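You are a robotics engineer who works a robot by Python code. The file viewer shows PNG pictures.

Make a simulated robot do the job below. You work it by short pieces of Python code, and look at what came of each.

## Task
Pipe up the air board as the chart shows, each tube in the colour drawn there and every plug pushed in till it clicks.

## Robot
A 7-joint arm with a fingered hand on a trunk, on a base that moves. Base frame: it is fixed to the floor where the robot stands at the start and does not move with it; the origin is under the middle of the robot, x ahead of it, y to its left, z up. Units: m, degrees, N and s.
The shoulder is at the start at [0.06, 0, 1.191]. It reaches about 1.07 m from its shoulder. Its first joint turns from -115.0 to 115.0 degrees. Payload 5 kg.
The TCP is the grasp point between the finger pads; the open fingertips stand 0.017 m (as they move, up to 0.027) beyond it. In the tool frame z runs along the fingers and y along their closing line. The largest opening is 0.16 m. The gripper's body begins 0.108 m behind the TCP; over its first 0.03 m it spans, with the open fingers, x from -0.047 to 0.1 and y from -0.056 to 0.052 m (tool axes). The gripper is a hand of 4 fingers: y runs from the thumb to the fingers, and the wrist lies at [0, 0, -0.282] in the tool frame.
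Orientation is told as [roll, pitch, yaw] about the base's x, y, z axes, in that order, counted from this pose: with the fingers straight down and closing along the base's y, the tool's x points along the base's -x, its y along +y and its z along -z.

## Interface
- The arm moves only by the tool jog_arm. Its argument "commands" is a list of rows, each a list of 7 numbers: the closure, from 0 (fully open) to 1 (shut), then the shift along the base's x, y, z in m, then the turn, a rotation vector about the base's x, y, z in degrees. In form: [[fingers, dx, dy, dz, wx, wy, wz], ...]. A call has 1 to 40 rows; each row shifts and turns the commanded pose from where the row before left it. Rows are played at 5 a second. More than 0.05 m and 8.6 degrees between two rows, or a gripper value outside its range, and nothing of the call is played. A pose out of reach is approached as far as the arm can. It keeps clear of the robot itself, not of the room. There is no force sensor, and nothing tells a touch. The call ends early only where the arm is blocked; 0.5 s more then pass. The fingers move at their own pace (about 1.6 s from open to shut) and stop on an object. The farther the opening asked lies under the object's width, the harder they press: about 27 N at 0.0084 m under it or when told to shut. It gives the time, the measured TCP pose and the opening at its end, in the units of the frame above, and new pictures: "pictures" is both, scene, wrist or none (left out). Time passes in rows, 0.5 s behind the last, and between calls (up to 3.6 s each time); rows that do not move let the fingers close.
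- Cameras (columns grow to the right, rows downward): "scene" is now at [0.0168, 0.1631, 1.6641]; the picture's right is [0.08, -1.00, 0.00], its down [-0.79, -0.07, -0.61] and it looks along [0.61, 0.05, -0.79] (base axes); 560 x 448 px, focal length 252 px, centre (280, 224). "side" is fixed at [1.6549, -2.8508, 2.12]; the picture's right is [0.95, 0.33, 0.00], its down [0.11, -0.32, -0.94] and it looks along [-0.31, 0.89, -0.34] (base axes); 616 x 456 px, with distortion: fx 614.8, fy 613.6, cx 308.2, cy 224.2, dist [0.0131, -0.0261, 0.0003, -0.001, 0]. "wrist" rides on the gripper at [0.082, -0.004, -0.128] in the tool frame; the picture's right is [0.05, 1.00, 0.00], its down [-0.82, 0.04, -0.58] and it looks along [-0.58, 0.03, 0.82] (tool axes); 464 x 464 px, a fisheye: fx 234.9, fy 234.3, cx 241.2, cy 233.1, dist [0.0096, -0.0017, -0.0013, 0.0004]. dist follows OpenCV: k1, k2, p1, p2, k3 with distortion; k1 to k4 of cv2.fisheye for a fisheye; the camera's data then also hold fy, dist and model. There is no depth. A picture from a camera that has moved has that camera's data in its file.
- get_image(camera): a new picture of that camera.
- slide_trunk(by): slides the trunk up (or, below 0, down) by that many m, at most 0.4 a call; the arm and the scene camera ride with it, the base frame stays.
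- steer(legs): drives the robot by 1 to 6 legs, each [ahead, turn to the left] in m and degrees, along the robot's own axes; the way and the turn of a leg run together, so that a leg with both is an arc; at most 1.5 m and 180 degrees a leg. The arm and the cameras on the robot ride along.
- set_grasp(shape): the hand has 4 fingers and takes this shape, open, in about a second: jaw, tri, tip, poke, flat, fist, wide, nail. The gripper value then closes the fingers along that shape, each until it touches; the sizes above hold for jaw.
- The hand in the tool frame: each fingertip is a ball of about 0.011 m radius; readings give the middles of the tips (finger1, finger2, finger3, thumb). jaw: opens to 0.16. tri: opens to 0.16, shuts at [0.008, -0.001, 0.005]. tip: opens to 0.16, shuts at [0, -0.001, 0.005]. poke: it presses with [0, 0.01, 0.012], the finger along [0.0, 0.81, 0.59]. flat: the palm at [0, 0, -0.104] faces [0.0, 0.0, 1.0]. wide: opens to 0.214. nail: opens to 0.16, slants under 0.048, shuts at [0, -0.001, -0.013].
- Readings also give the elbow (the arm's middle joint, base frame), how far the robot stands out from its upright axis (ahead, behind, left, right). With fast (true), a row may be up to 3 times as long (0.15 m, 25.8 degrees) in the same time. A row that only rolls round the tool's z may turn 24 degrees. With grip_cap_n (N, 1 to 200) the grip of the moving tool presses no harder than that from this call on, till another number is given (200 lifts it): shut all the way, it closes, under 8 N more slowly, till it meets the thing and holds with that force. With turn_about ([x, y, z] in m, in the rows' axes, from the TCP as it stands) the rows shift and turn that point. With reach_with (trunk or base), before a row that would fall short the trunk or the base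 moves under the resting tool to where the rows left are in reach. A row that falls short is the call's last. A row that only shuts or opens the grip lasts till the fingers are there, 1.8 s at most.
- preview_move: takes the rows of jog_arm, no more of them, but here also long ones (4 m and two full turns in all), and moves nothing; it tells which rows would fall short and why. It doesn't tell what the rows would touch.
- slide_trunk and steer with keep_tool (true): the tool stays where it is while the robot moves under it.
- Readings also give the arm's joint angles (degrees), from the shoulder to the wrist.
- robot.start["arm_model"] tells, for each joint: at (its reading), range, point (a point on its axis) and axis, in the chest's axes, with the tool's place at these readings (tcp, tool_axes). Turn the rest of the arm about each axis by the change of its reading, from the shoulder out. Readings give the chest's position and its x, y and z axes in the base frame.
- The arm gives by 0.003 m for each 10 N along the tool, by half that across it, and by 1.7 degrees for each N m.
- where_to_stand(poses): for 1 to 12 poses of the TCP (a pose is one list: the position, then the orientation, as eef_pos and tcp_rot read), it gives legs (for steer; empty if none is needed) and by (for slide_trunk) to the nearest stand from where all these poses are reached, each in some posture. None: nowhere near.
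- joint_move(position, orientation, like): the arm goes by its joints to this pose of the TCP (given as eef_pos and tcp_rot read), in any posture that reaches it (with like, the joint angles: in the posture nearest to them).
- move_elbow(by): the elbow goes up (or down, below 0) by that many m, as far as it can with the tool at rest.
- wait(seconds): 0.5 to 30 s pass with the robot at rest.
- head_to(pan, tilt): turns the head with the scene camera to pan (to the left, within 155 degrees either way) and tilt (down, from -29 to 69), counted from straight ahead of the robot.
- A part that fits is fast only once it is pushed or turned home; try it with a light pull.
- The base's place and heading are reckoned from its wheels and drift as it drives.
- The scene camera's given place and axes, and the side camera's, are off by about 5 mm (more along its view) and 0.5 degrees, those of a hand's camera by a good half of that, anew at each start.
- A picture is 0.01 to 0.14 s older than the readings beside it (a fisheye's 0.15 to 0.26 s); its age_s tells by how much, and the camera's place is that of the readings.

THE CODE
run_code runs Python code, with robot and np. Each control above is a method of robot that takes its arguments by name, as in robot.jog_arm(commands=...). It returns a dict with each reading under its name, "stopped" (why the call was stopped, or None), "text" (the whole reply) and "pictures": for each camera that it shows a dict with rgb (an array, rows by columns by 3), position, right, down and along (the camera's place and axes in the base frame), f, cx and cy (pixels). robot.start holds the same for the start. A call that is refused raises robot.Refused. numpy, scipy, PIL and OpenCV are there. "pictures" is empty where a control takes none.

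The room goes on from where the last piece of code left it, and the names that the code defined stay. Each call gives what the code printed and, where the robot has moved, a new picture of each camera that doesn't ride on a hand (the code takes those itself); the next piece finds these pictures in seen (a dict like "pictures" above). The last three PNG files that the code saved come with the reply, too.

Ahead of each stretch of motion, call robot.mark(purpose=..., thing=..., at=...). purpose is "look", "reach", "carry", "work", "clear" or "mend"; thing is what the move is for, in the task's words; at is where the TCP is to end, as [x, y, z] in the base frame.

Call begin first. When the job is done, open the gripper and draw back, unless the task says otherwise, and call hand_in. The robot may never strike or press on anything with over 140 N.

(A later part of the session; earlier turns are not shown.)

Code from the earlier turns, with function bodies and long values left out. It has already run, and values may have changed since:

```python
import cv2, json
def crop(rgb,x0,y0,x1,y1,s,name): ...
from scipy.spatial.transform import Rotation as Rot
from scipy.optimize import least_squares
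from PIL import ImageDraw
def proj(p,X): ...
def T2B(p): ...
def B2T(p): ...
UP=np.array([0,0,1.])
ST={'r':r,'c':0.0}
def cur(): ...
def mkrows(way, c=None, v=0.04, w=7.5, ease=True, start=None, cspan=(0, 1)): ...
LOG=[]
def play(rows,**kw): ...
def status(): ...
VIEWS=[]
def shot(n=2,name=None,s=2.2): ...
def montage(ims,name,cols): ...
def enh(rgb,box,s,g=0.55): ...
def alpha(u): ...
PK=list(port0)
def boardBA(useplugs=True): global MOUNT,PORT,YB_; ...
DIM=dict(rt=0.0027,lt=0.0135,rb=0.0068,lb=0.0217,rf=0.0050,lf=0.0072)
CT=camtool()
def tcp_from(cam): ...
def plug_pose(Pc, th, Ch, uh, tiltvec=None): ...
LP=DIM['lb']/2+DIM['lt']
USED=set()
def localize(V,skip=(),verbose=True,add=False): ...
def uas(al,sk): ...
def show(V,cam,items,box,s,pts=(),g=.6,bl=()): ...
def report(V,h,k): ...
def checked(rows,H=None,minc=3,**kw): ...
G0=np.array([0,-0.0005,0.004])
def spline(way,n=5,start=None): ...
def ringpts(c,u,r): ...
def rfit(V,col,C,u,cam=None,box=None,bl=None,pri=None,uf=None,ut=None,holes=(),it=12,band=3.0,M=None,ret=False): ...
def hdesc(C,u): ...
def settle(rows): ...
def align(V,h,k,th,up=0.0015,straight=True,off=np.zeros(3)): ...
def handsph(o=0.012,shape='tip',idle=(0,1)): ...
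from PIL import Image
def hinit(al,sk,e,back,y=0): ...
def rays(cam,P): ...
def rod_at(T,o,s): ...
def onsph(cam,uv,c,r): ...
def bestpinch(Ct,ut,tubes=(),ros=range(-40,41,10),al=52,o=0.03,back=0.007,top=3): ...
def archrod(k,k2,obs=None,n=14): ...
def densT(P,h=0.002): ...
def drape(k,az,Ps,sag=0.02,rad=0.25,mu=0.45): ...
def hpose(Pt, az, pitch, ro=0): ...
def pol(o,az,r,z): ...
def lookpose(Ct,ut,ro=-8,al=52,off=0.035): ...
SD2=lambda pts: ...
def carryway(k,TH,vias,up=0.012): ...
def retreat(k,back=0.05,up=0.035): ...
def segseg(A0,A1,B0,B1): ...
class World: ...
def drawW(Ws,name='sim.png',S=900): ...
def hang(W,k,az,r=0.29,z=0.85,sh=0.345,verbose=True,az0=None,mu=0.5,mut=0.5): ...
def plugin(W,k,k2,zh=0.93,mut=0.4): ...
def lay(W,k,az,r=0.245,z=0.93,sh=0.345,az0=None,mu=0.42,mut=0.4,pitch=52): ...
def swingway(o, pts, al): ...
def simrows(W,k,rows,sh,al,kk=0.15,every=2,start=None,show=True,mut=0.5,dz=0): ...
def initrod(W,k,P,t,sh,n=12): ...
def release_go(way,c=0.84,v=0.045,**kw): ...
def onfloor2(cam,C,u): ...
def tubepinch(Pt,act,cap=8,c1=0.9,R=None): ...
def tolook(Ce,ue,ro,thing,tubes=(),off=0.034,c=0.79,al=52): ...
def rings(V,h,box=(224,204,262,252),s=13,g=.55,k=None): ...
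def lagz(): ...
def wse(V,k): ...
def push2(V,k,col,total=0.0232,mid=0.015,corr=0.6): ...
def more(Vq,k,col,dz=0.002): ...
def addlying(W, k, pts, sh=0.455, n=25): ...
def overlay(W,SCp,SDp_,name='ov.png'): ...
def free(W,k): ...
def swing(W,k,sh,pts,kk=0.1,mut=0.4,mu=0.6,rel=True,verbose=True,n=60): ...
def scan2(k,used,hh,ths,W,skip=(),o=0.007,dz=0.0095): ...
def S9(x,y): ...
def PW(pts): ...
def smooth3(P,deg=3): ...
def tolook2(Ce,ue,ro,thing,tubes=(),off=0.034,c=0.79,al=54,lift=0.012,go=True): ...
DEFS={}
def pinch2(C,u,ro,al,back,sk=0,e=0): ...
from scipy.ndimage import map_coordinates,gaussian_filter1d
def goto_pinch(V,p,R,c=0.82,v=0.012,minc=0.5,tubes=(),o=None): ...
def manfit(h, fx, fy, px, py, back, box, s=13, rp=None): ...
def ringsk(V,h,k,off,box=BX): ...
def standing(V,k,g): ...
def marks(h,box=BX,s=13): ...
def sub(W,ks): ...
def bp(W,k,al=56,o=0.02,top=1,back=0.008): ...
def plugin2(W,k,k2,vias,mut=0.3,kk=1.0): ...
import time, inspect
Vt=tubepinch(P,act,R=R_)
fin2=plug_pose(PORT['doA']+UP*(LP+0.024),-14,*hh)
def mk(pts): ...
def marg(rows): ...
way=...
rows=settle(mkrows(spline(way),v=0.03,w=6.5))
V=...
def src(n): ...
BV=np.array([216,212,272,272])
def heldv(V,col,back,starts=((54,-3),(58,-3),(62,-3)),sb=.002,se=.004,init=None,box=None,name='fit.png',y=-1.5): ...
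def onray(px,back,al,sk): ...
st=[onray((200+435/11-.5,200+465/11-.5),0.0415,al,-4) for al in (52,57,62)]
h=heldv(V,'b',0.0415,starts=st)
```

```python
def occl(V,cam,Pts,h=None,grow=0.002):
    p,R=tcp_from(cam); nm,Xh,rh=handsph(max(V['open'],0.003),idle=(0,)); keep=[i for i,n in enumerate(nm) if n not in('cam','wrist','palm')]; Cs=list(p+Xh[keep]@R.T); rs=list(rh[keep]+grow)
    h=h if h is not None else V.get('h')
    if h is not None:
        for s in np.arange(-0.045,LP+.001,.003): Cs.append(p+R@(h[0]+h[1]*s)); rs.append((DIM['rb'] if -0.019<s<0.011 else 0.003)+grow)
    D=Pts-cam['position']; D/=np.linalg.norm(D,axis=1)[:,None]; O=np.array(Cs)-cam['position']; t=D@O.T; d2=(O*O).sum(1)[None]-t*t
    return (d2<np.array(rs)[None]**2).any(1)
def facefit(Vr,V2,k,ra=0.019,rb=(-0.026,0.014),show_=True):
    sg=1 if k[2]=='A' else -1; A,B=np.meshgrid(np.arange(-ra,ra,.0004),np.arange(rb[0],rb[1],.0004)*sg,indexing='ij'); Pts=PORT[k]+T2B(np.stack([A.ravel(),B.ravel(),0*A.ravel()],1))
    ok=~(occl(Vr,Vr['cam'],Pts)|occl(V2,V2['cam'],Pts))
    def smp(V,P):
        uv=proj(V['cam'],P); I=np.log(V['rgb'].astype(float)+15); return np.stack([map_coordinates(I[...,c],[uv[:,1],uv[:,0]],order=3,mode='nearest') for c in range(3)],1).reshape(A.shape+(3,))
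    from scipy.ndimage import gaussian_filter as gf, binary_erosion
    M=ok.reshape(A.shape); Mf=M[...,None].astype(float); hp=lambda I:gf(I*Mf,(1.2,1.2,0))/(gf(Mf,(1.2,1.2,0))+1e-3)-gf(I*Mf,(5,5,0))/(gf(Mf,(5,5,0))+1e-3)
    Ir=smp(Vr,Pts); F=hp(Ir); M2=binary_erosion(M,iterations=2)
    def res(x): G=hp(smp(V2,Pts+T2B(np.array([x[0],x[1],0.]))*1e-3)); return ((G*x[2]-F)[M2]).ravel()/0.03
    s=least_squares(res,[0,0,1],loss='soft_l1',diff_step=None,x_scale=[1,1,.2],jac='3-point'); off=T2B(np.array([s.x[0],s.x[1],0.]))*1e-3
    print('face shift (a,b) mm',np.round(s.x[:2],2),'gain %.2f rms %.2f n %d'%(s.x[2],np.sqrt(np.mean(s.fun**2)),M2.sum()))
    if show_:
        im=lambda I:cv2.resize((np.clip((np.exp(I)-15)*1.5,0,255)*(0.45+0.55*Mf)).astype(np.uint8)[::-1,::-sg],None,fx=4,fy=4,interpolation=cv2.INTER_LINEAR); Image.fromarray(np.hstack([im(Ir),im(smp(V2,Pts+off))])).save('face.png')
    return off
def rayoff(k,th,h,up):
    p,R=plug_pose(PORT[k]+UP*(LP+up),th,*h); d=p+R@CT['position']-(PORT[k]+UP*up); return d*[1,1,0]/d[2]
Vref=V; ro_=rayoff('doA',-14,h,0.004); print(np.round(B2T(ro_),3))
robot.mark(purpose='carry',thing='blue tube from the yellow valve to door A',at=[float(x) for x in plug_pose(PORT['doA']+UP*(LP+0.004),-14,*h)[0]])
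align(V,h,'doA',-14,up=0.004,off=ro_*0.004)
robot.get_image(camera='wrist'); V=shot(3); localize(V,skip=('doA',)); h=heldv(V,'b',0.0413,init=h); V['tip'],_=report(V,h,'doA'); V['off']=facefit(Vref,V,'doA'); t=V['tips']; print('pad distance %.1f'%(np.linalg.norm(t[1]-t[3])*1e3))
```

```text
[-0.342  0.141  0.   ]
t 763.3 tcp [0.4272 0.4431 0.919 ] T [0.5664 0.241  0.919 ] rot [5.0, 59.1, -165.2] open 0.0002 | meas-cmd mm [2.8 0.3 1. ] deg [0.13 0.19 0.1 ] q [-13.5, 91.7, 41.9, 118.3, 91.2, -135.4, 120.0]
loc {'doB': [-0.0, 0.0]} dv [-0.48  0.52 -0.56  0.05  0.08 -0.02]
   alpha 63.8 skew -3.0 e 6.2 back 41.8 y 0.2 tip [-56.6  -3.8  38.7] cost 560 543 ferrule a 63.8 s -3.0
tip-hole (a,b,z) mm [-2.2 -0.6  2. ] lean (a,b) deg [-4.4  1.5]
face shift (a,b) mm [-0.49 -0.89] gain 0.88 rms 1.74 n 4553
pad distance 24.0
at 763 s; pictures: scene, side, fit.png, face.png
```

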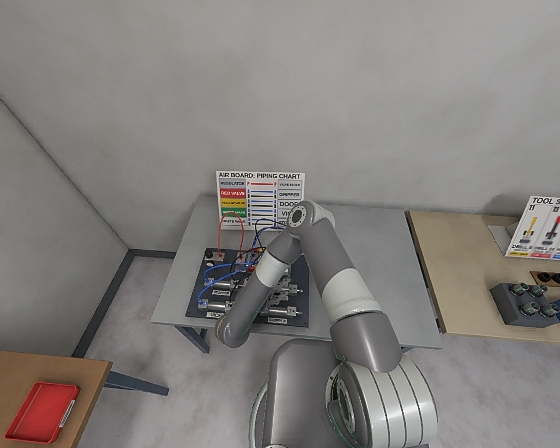

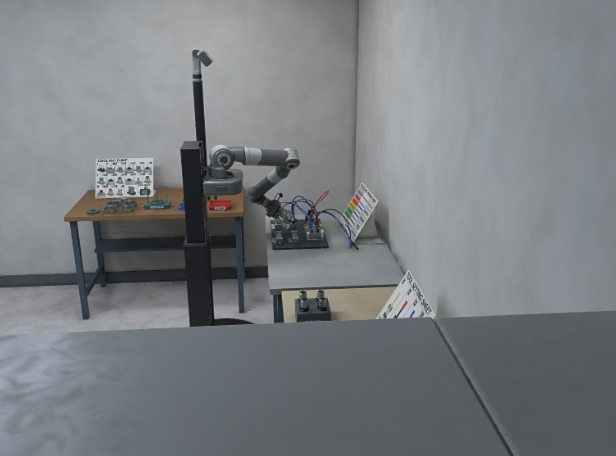

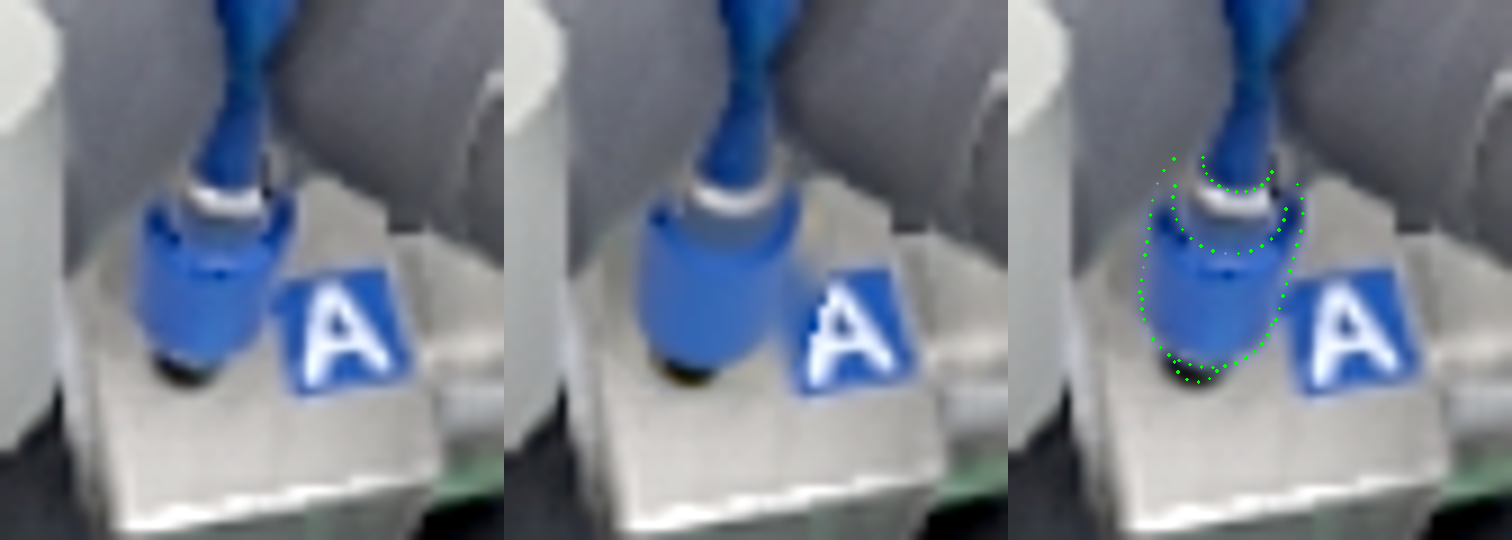

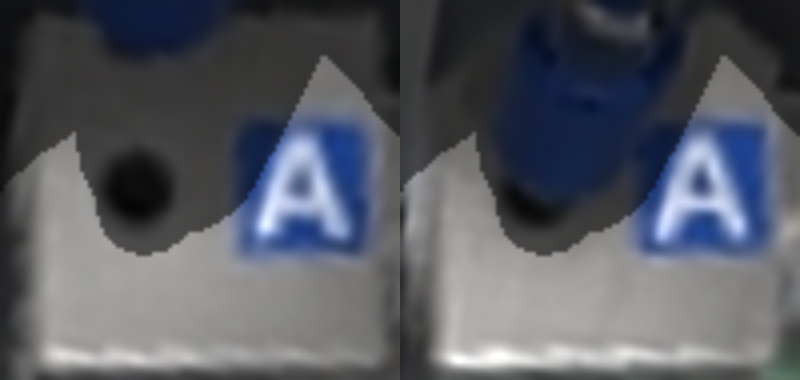

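```python
def camshift(V,off):
    c=dict(V['cam']); c['position']=c['position']-off; V['cam']=c; V['off']=np.zeros(3)
camshift(V,V['off']); h0=Vref['h']
h=heldv(V,'b',0.0413,starts=[h0,hinit(57,-2.6,0.5,41.3,0.2)]); V['tip'],_=report(V,h,'doA'); report(V,h0,'doA')
box=np.array([224,224,260,264]); s=22
im=enh(V['rgb'],box,s,.6); im2=enh(Vref['rgb'],box,s,.6)
def dots(im,uv,col,box,s):
    d=ImageDraw.Draw(im)
    for q in (np.array(uv)-box[:2]+.5)*s: d.ellipse([q[0]-1.5,q[1]-1.5,q[0]+1.5,q[1]+1.5],fill=col)
    return im
print(type(im))
im3=dots(im.copy(),proj(V['cam'],ringpts(PORT['doA'],UP,.0034)),(255,0,0),box,s); im3=dots(im3,proj(CT,ringpts(h0[0]+h0[1]*LP,h0[1],DIM['rt'])),(0,255,0),box,s); im3=dots(im3,proj(CT,ringpts(h0[0]+h0[1]*DIM['lb']/2,h0[1],DIM['rb'])),(255,255,0),box,s)
montage([im2,im3],'z.png',2)
```

```text
alpha 61.6 skew -2.5 e 5.1 back 41.6 y 0.0 tip [-55.6  -3.4  39.8] cost 525 537 ferrule a 61.6 s -2.5
   alpha 61.6 skew -2.5 e 5.0 back 41.4 y 0.0 tip [-55.4  -3.4  39.6] cost 525 537 ferrule a 61.6 s -2.5
tip-hole (a,b,z) mm [-0.4 -0.4  2.3] lean (a,b) deg [-2.4  0.5]
tip-hole (a,b,z) mm [-0.4 -0.5  2.6] lean (a,b) deg [-0.3  0.1]
<class 'PIL.Image.Image'>
at 763 s; pictures: fit.png, z.png
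```

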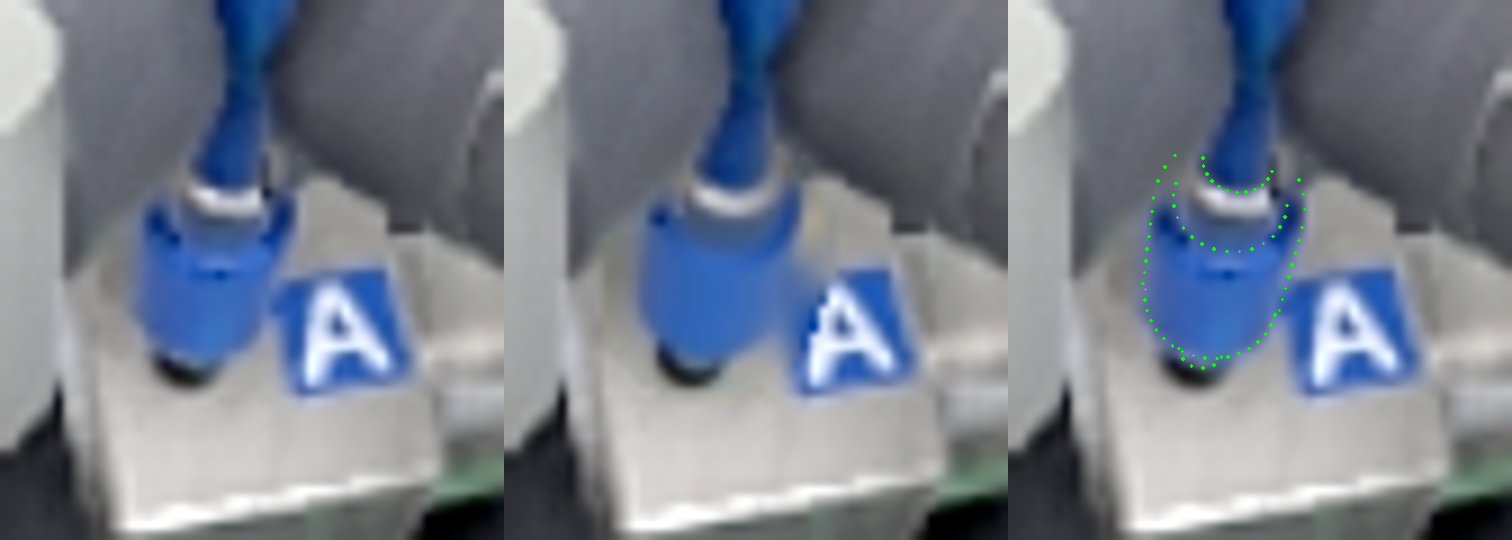

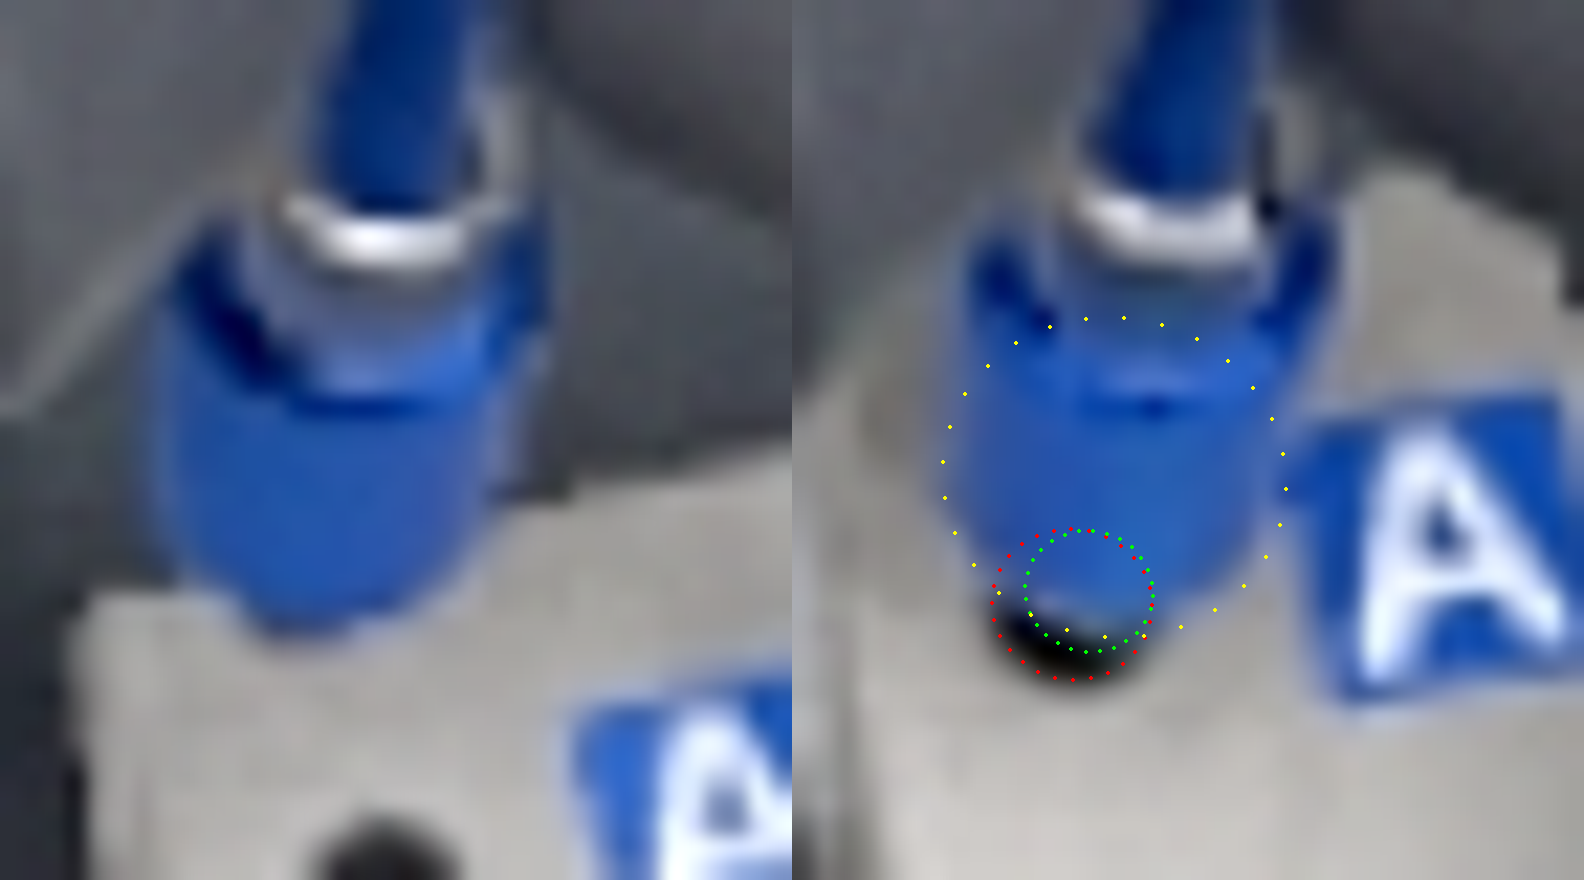

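```python
def rayin(V,tip,k,thing,depth=0.0065,end=0.001):
    cam=V['cam']; d=cam['position']-PORT[k]; ro_=d*[1,1,0]/d[2]; z=(tip-PORT[k])[2]
    robot.mark(purpose='work',thing=thing,at=[float(x) for x in tcp_from(cam)[0]-UP*(z+depth)])
    ST['zc']=ST['cmd'][0][2]-z; ST['lag0']=(tcp_from(cam)[0]-ST['cmd'][0])[2]
    pts=[tip,PORT[k]+(ro_+UP)*max(z-0.001,0.001)*[.5,.5,1],PORT[k]-(ro_+UP)*end]; n=int(np.ceil((depth-end)/0.002)); pts+=[pts[-1]-UP*(depth-end)*(i+1)/n for i in range(n)]
    play([[1]+list(map(float,b-a))+[0,0,0] for a,b in zip(pts[:-1],pts[1:])]); status()
def lookv(k,col,back,init,Vr,n=3):
    robot.get_image(camera='wrist'); V=shot(n,'w.png'); localize(V,skip=(k,)); V['h']=init; camshift(V,facefit(Vr,V,k,show_=False)); h=heldv(V,col,back,init=init); V['tip'],_=report(V,h,k); t=V['tips']
    print('pad distance %.1f'%(np.linalg.norm(t[1]-t[3])*1e3),'vis-cmd',np.round(B2T(tcp_from(V['cam'])[0]-ST['cmd'][0])*1e3,1),'enc-cmd',np.round(B2T(cur()[0]-ST['cmd'][0])*1e3,1)); return V,h
p_,R_=tcp_from(V['cam']); tip=(V['tip']+p_+R_@(h0[0]+h0[1]*LP))/2; print('before: vis-cmd',np.round(B2T(p_-ST['cmd'][0])*1e3,1),'enc-cmd',np.round(B2T(cur()[0]-ST['cmd'][0])*1e3,1)); V0=V
rayin(V,tip,'doA','blue plug into door A'); V,h=lookv('doA','b',0.0413,h,Vref)
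```

```text
before: vis-cmd [ 2.2 -0.6 -0.1] enc-cmd [ 2.7 -0.8  1. ]
t 764.7 tcp [0.4273 0.4441 0.9115] T [0.5669 0.2418 0.9115] rot [4.7, 59.3, -165.6] open 0.0002 | meas-cmd mm [2.3 0.7 2.5] deg [ 0.33  0.04 -0.04] q [-13.4, 92.8, 41.7, 117.3, 90.2, -135.5, 119.8]
loc {'doB': [0.1, 0.0]} dv [-0.39 -1.09  0.37  0.04 -0.12 -0.02]
face shift (a,b) mm [ 0.12 -0.51] gain 0.92 rms 1.58 n 4538
   alpha 58.8 skew -0.5 e 3.0 back 41.3 y -1.3 tip [-54.5  -2.4  40.6] cost 293 535 ferrule a 58.8 s -0.5
tip-hole (a,b,z) mm [ 1.6 -0.8 -4.3] lean (a,b) deg [ 0.2 -2. ]
pad distance 24.0 vis-cmd [ 2.1 -0.2  1.8] enc-cmd [ 2.4 -0.2  2.5]
at 765 s; pictures: scene, side, w.png, fit.png
```

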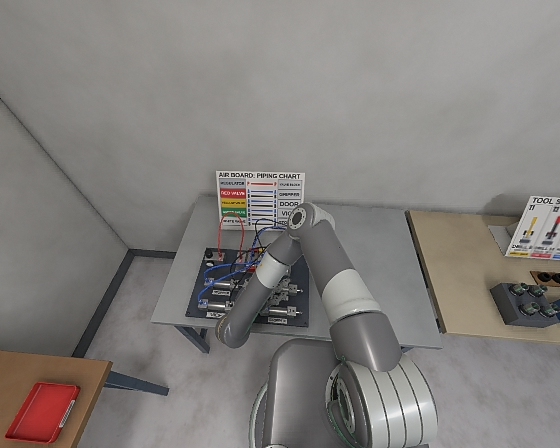

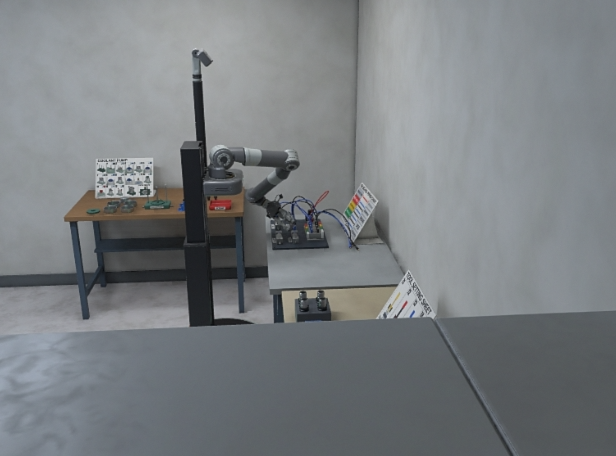

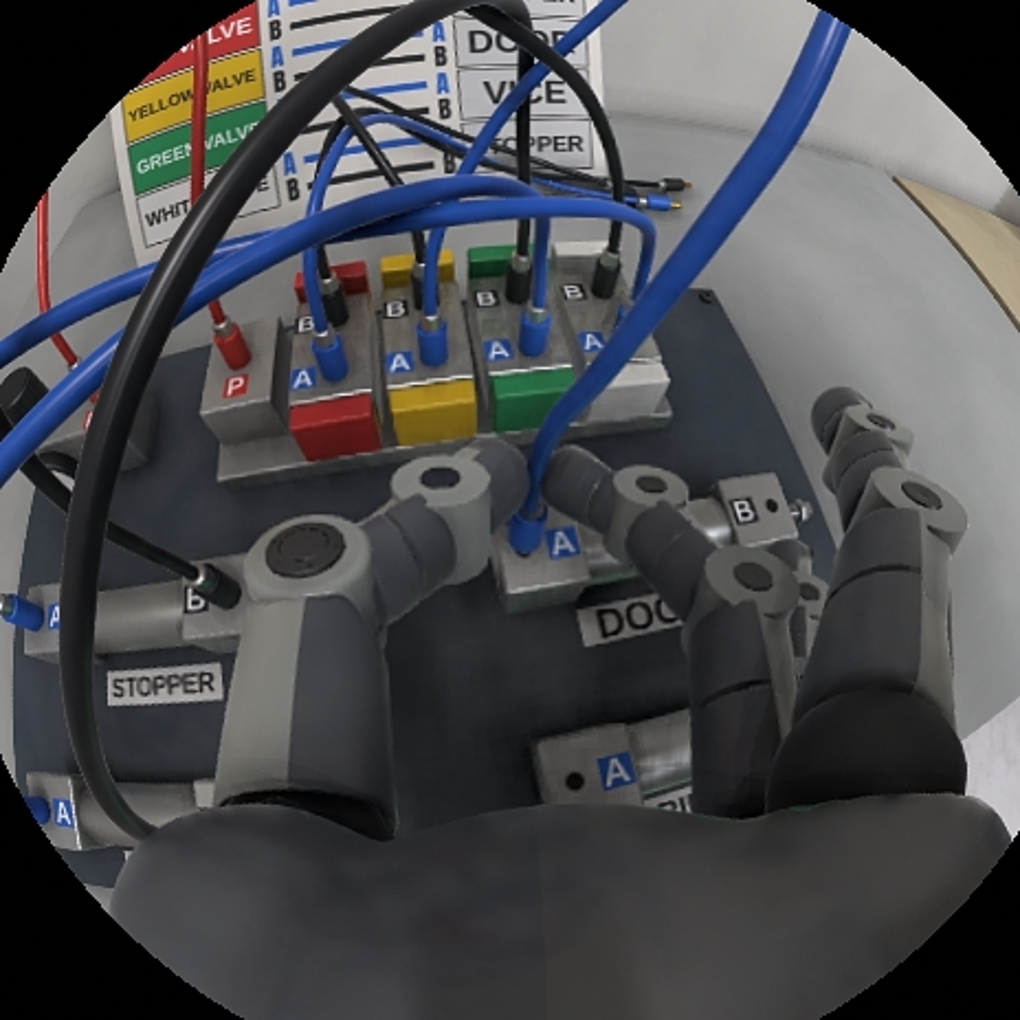

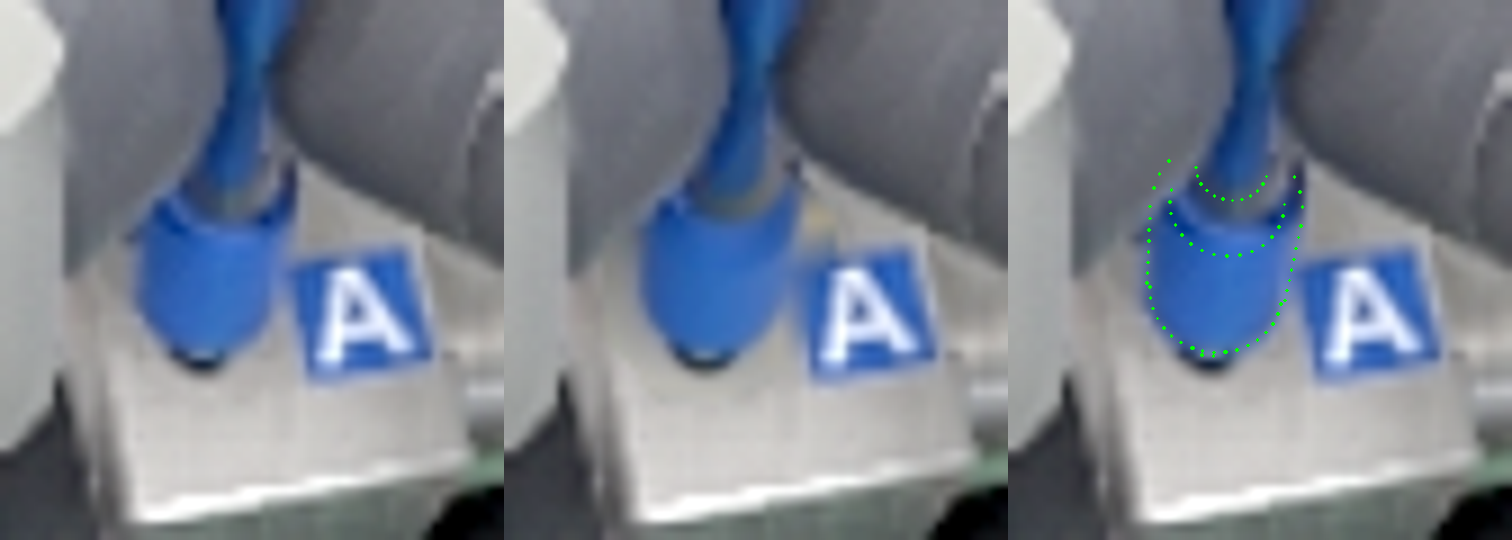

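```python
box=np.array([222,222,262,262]); s=14; ims=[enh(V['rgb'],box,s,.6)]
for g in (0.0135,0.011,0.0085):
    hs=standing(V,'doA',g); print(g,hdesc(*hs)); im=show(V,CT,[hs],box,s); im=dots(im,proj(V['cam'],ringpts(PORT['doA'],UP,.0034)),(255,0,0),box,s); ims.append(im)
montage(ims,'z.png',2)
bl=[(V['tips'][1],.0112),(V['tips'][3],.0128)]; holes=[proj(V['cam'],ringpts(PORT['doA'],UP,.0034))]
for g in (0.0145,0.0135,0.0125,0.011,0.0095,0.008):
    hs=standing(V,'doA',g); print(g, round(rfit(V,'b',*hs,box=BV,bl=bl,holes=holes,M=V['fit']['M'],it=0)['cost']))
```

```text
0.0135 alpha 59.4 skew -2.5 e 2.0 back 37.0 y 0.5 tip [-51.7  -2.7  36.9]
0.011 alpha 59.4 skew -2.5 e 2.0 back 39.5 y 0.5 tip [-53.9  -2.8  38.2]
0.0085 alpha 59.4 skew -2.5 e 2.0 back 42.0 y 0.5 tip [-56.   -2.9  39.5]
0.0145 339
0.0135 313
0.0125 301
0.011 333
0.0095 462
0.008 580
at 765 s; pictures: z.png
```

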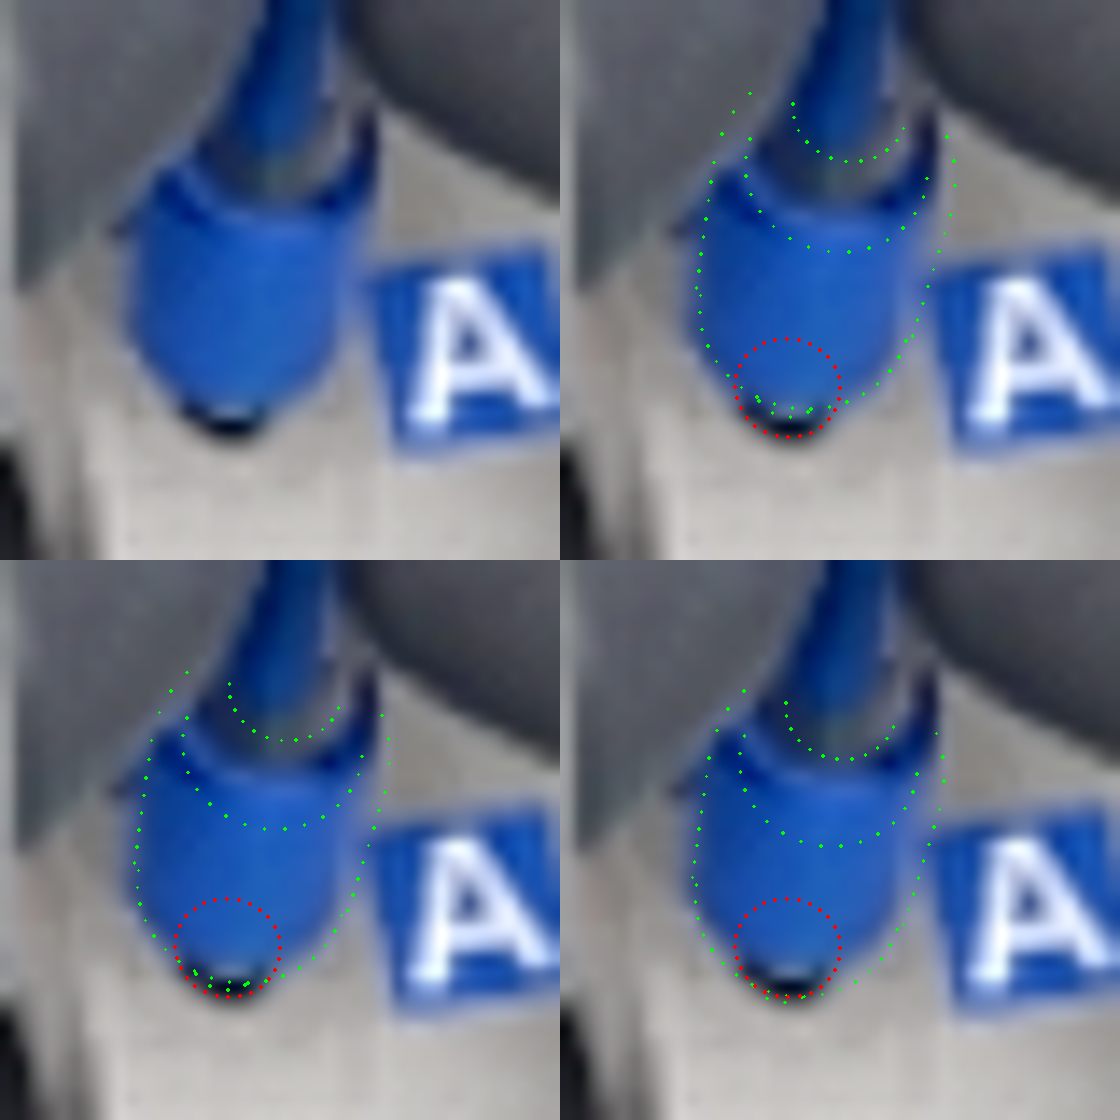

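```python
for t,p,R,e,rot in LOG[-75:]:
    q=B2T(p)
    if q[2]<0.93 and q[1]>0.2 and 0.45<q[0]<0.6: print(t,np.round(q,4),np.round(B2T(np.array(e)-p)*1e3,1))
print(Vref['tips'][[1,3]],V0['tips'][[1,3]],V['tips'][[1,3]],Vt['tips'][[1,3]])
box=np.array([222,200,266,262]); montage([enh(W_['rgb'],box,11,.6) for W_ in (Vt,Vref,V0,V)],'z.png',4)
```

```text
624.5 [0.5659 0.4902 0.8942] [2.3 0.4 1.6]
625.3 [0.5634 0.4899 0.8844] [2.2 0.2 1. ]
626.9 [0.5642 0.4896 0.8749] [ 1.5 -0.3  1.9]
628.4 [0.5642 0.4896 0.8587] [ 2.1  0.8 10.4]
629.2 [0.5642 0.4896 0.8714] [ 0.8  0.5 -1.5]
664.1 [0.5667 0.3683 0.8942] [ 1.4 -0.4  1.8]
665.1 [0.566  0.3686 0.8845] [ 0.9 -0.3  0.9]
666.4 [0.5668 0.3687 0.8744] [ 1.8 -0.   4.9]
668.0 [0.5668 0.3687 0.8582] [0.8 1.2 6.7]
682.6 [0.5675 0.3681 0.8941] [ 1.5 -0.9  1.7]
683.4 [0.5656 0.3678 0.8842] [ 1.  -1.8  1. ]
684.9 [0.5663 0.3672 0.8747] [ 2.2 -0.   1. ]
685.8 [0.5662 0.368  0.8657] [ 3.5 -1.7  4.8]
686.6 [0.5662 0.368  0.8575] [ 2.3 -0.8  7.7]
687.1 [0.5662 0.368  0.855 ] [ 2.5 -0.4 10. ]
687.9 [0.5662 0.368  0.8675] [ 2.2 -0.6 -0.9]
699.3 [0.4705 0.4912 0.8941] [2.8 0.3 2.4]
700.2 [0.4674 0.4899 0.8818] [ 1.7 -0.1  0.5]
701.4 [0.4674 0.4896 0.8753] [3.2 0.2 0.8]
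702.5 [0.4673 0.4905 0.8663] [2.5 0.1 5.8]
703.6 [0.4673 0.4905 0.8591] [ 2.7 -0.4  6.6]
704.0 [0.4673 0.4905 0.8571] [ 3.2 -0.1  8.2]
704.8 [0.4673 0.4905 0.8678] [ 3.   0.2 -1.2]
723.0 [0.4645 0.2139 0.8909] [ 1.8 -0.6  0.3]
730.8 [0.4723 0.3697 0.886 ] [ 2.2 -0.6 -0.2]
731.6 [0.4701 0.3698 0.877 ] [ 2.1 -1.6  1.1]
733.6 [0.4697 0.3698 0.8641] [2.9 0.8 7.1]
734.3 [0.4713 0.3684 0.8716] [ 1.7 -1.2  1.2]
735.9 [0.4722 0.3683 0.8643] [ 2.  -1.9  2.1]
736.6 [0.4722 0.3683 0.8599] [ 2.8 -0.5  3.8]
738.5 [0.4722 0.3683 0.8723] [ 1.6 -1.3  0.4]
740.4 [0.4722 0.3683 0.8758] [ 3.9 -1.5  1.9]
742.5 [0.47   0.369  0.8743] [ 2.8 -1.   1. ]
743.8 [0.47  0.369 0.86 ] [1.4 1.5 8.1]
745.2 [0.47   0.369  0.8704] [ 0.6 -1.1 -0.3]
763.3 [0.5637 0.2418 0.918 ] [ 2.7 -0.8  1. ]
764.7 [0.5644 0.2421 0.909 ] [ 2.4 -0.2  2.5]
[[ 0.      0.0105  0.0068]
 [-0.0002 -0.0135  0.0059]] [[ 0.      0.0105  0.0068]
 [-0.0002 -0.0135  0.0059]] [[ 0.      0.0105  0.0068]
 [-0.0002 -0.0135  0.0059]] [[-0.0009  0.0124  0.0079]
 [-0.0002 -0.0135  0.0059]]
at 765 s; pictures: z.png
```

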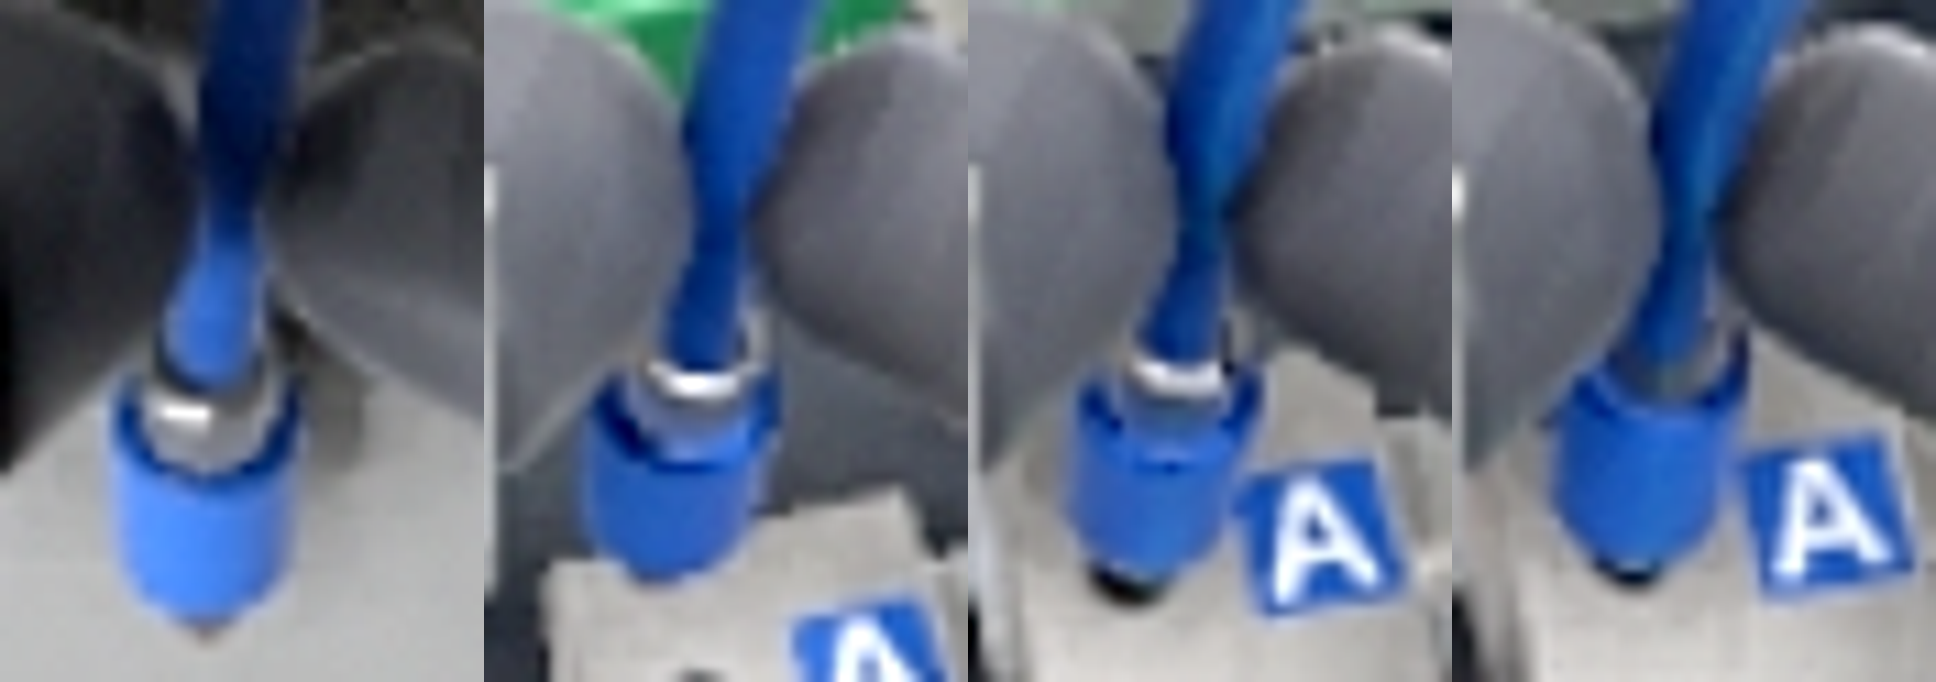

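```python
def fitin(V,k,col,gs=(0.013,0.010,0.007),leans=(0,6,12),box=BV,sl=0.0004):
    p_,R_=tcp_from(V['cam']); Pt=(PORT[k]-p_)@R_; n_=UP@R_; bl=[(V['tips'][1],.0112),(V['tips'][3],.0128)]; holes=[proj(V['cam'],ringpts(PORT[k],UP,.0034))]
    def pri(c,v):
        x=c+v*((Pt-c)@n_)/(v@n_)-Pt; return list(x/sl)
    out=[]; M=V['fit']['M']
    for g in gs:
        for ln in leans:
            u=Rot.from_rotvec([0,-np.radians(ln),0]).apply(-n_); C=Pt-u*(g+DIM['lb']/2); f=rfit(V,col,C,u,box=box,bl=bl,pri=pri,holes=holes,M=M); f=rfit(V,col,f['C'],f['u'],uf=f['uf'],ut=f['ut'],box=box,bl=bl,pri=pri,holes=holes,M=M)
            f['g']=(Pt-f['C'])@f['u']-DIM['lb']/2; out.append(f); print('start g %.1f ln %d -> gap %.1f lean(a,b) %s'%(g*1e3,ln,f['g']*1e3,np.round(np.degrees(B2T(R_@f['u'])[:2]),1)),hdesc(f['C'],f['u']),'cost %.0f'%f['cost'])
    f=min(out,key=lambda f:f['cost']); montage([enh(V['rgb'],box,9,.6),enh(f['img'],box,9,.6),show(V,CT,[(f['C'],f['u'])],box,9)],'fit.png',3); return f
f=fitin(V,'doA','b')
robot.get_image(camera='wrist'); Vx=shot(8); box=np.array([226,220,258,256]); im=Vx['rgb'][box[1]:box[3],box[0]:box[2]].astype(float); im=np.clip((im/90)**0.8*200,0,255).astype(np.uint8); Image.fromarray(im).resize((32*26,36*26),Image.BICUBIC).save('z.png')
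```

```text
start g 13.0 ln 0 -> gap 14.0 lean(a,b) [ 2.1 -0.3] alpha 57.3 skew -2.7 e -0.1 back 36.4 y 0.4 tip [-51.2  -2.9  36.7] cost 272
start g 13.0 ln 6 -> gap 12.5 lean(a,b) [-4.7  0. ] alpha 64.0 skew -1.5 e 6.9 back 37.6 y -0.7 tip [-52.6  -2.8  37.3] cost 305
start g 13.0 ln 12 -> gap 9.4 lean(a,b) [-7.5  1. ] alpha 67.0 skew -1.8 e 10.1 back 40.2 y -0.2 tip [-55.4  -2.8  38.5] cost 273
start g 10.0 ln 0 -> gap 14.3 lean(a,b) [ 2.1 -0.3] alpha 57.2 skew -2.7 e -0.2 back 36.2 y 0.4 tip [-51.   -2.9  36.6] cost 272
start g 10.0 ln 6 -> gap 9.8 lean(a,b) [-7.1  0.9] alpha 66.6 skew -1.8 e 9.6 back 39.9 y -0.3 tip [-55.1  -2.8  38.4] cost 271
start g 10.0 ln 12 -> gap 9.3 lean(a,b) [-7.5  1. ] alpha 66.9 skew -1.8 e 10.1 back 40.4 y -0.3 tip [-55.5  -2.8  38.6] cost 271
start g 7.0 ln 0 -> gap 14.8 lean(a,b) [ 2.2 -0.3] alpha 57.2 skew -2.6 e -0.4 back 35.7 y 0.3 tip [-50.6  -2.9  36.2] cost 275
start g 7.0 ln 6 -> gap 10.5 lean(a,b) [-3.3 -0.4] alpha 62.6 skew -1.4 e 5.5 back 39.8 y -0.7 tip [-54.4  -2.7  38.4] cost 339
start g 7.0 ln 12 -> gap 9.4 lean(a,b) [-7.4  0.9] alpha 66.8 skew -1.8 e 9.9 back 40.2 y -0.3 tip [-55.4  -2.8  38.6] cost 272
at 765 s; pictures: fit.png, z.png
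```

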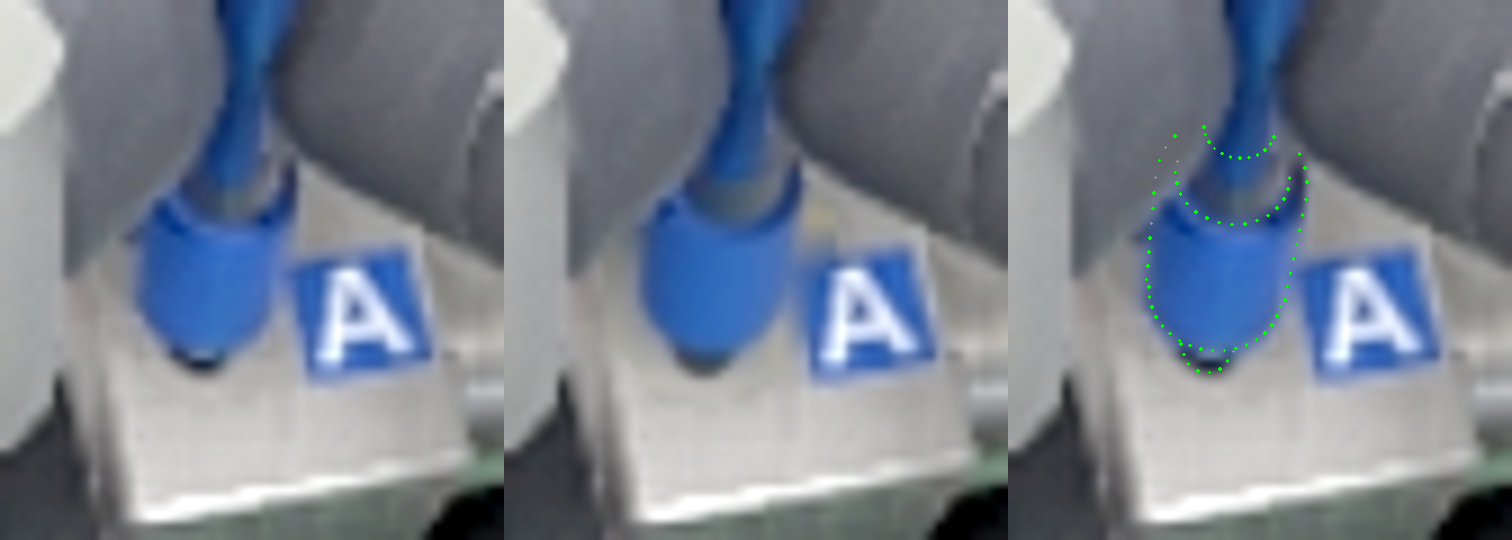

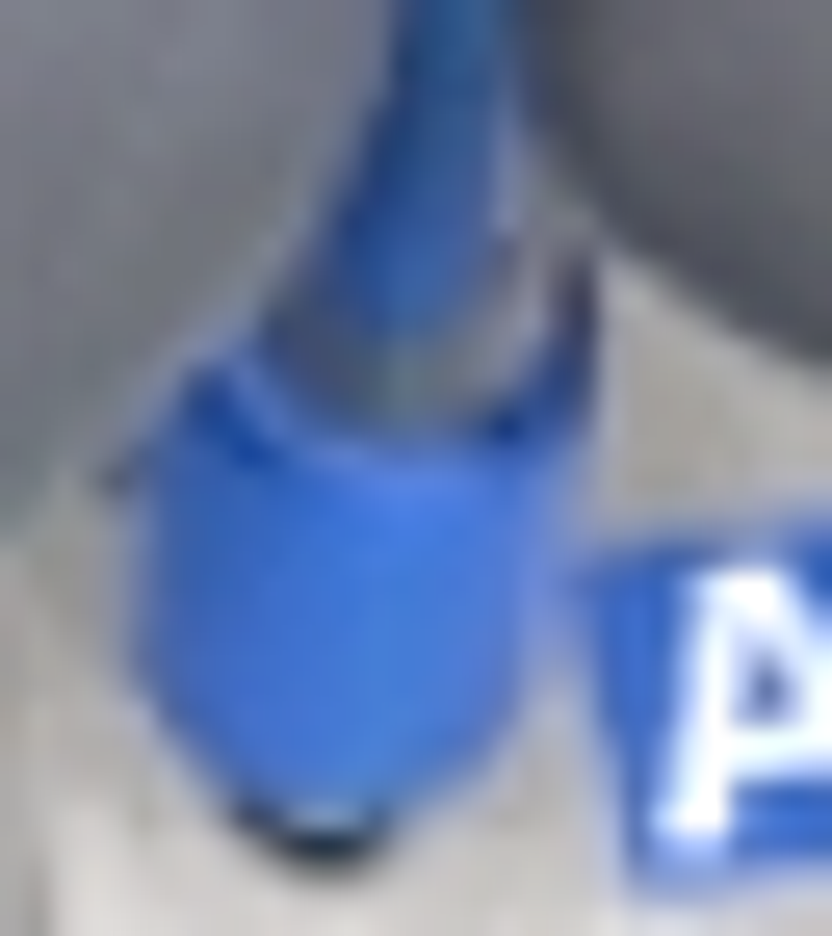

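```python
for W_,nm in ((Vt,'pinch'),(Vref,'hover'),(V0,'before'),(V,'after')):
    crop(W_['rgb'],200,100,380,270,4,'t_%s.png'%nm)
montage([Image.open('t_%s.png'%n) for n in ('before','after')],'z.png',2)
print([(round(np.linalg.norm(W_['tips'][1]-W_['tips'][3])*1e3,1),W_['open']) for W_ in VIEWS[-90:] if np.linalg.norm(W_['tips'][1]-W_['tips'][3])<0.036])
```

```text
[(np.float64(19.6), 0.0003), (np.float64(25.3), 0.0), (np.float64(21.6), 0.0), (np.float64(21.6), 0.0), (np.float64(21.6), 0.0), (np.float64(21.6), 0.0), (np.float64(19.4), 0.0), (np.float64(19.4), 0.0), (np.float64(18.6), 0.0), (np.float64(18.6), 0.0), (np.float64(30.1), 0.015), (np.float64(30.1), 0.0149), (np.float64(30.1), 0.0149), (np.float64(30.1), 0.0149), (np.float64(30.4), 0.0155), (np.float64(30.6), 0.0149), (np.float64(25.4), 0.0), (np.float64(26.3), 0.0), (np.float64(26.3), 0.0), (np.float64(27.6), 0.0), (np.float64(26.3), 0.0), (np.float64(30.2), 0.015), (np.float64(31.1), 0.0146), (np.float64(31.1), 0.0146), (np.float64(30.7), 0.015), (np.float64(18.9), 0.0001), (np.float64(15.0), 0.0001), (np.float64(15.0), 0.0001), (np.float64(29.9), 0.015), (np.float64(29.9), 0.0149), (np.float64(29.9), 0.0149), (np.float64(29.9), 0.0148), (np.float64(29.6), 0.0149), (np.float64(29.6), 0.0149), (np.float64(30.1), 0.0145), (np.float64(30.7), 0.014), (np.float64(29.8), 0.0138), (np.float64(29.8), 0.0138), (np.float64(29.8), 0.0138), (np.float64(29.8), 0.0129), (np.float64(29.8), 0.0134), (np.float64(30.4), 0.0133), (np.float64(26.3), 0.0), (np.float64(25.3), 0.0), (np.float64(27.0), 0.0), (np.float64(28.9), 0.0101), (np.float64(28.9), 0.01), (np.float64(28.9), 0.01), (np.float64(28.9), 0.0101), (np.float64(28.9), 0.0101), (np.float64(28.9), 0.0101), (np.float64(28.9), 0.0101), (np.float64(29.5), 0.0094), (np.float64(29.9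), 0.0105), (np.float64(31.5), 0.0104), (np.float64(30.0), 0.0104), (np.float64(26.0), 0.0002), (np.float64(24.0), 0.0002), (np.float64(24.0), 0.0002), (np.float64(24.0), 0.0002), (np.float64(24.0), 0.0002)]
at 765 s; pictures: t_before.png, t_after.png, z.png
```

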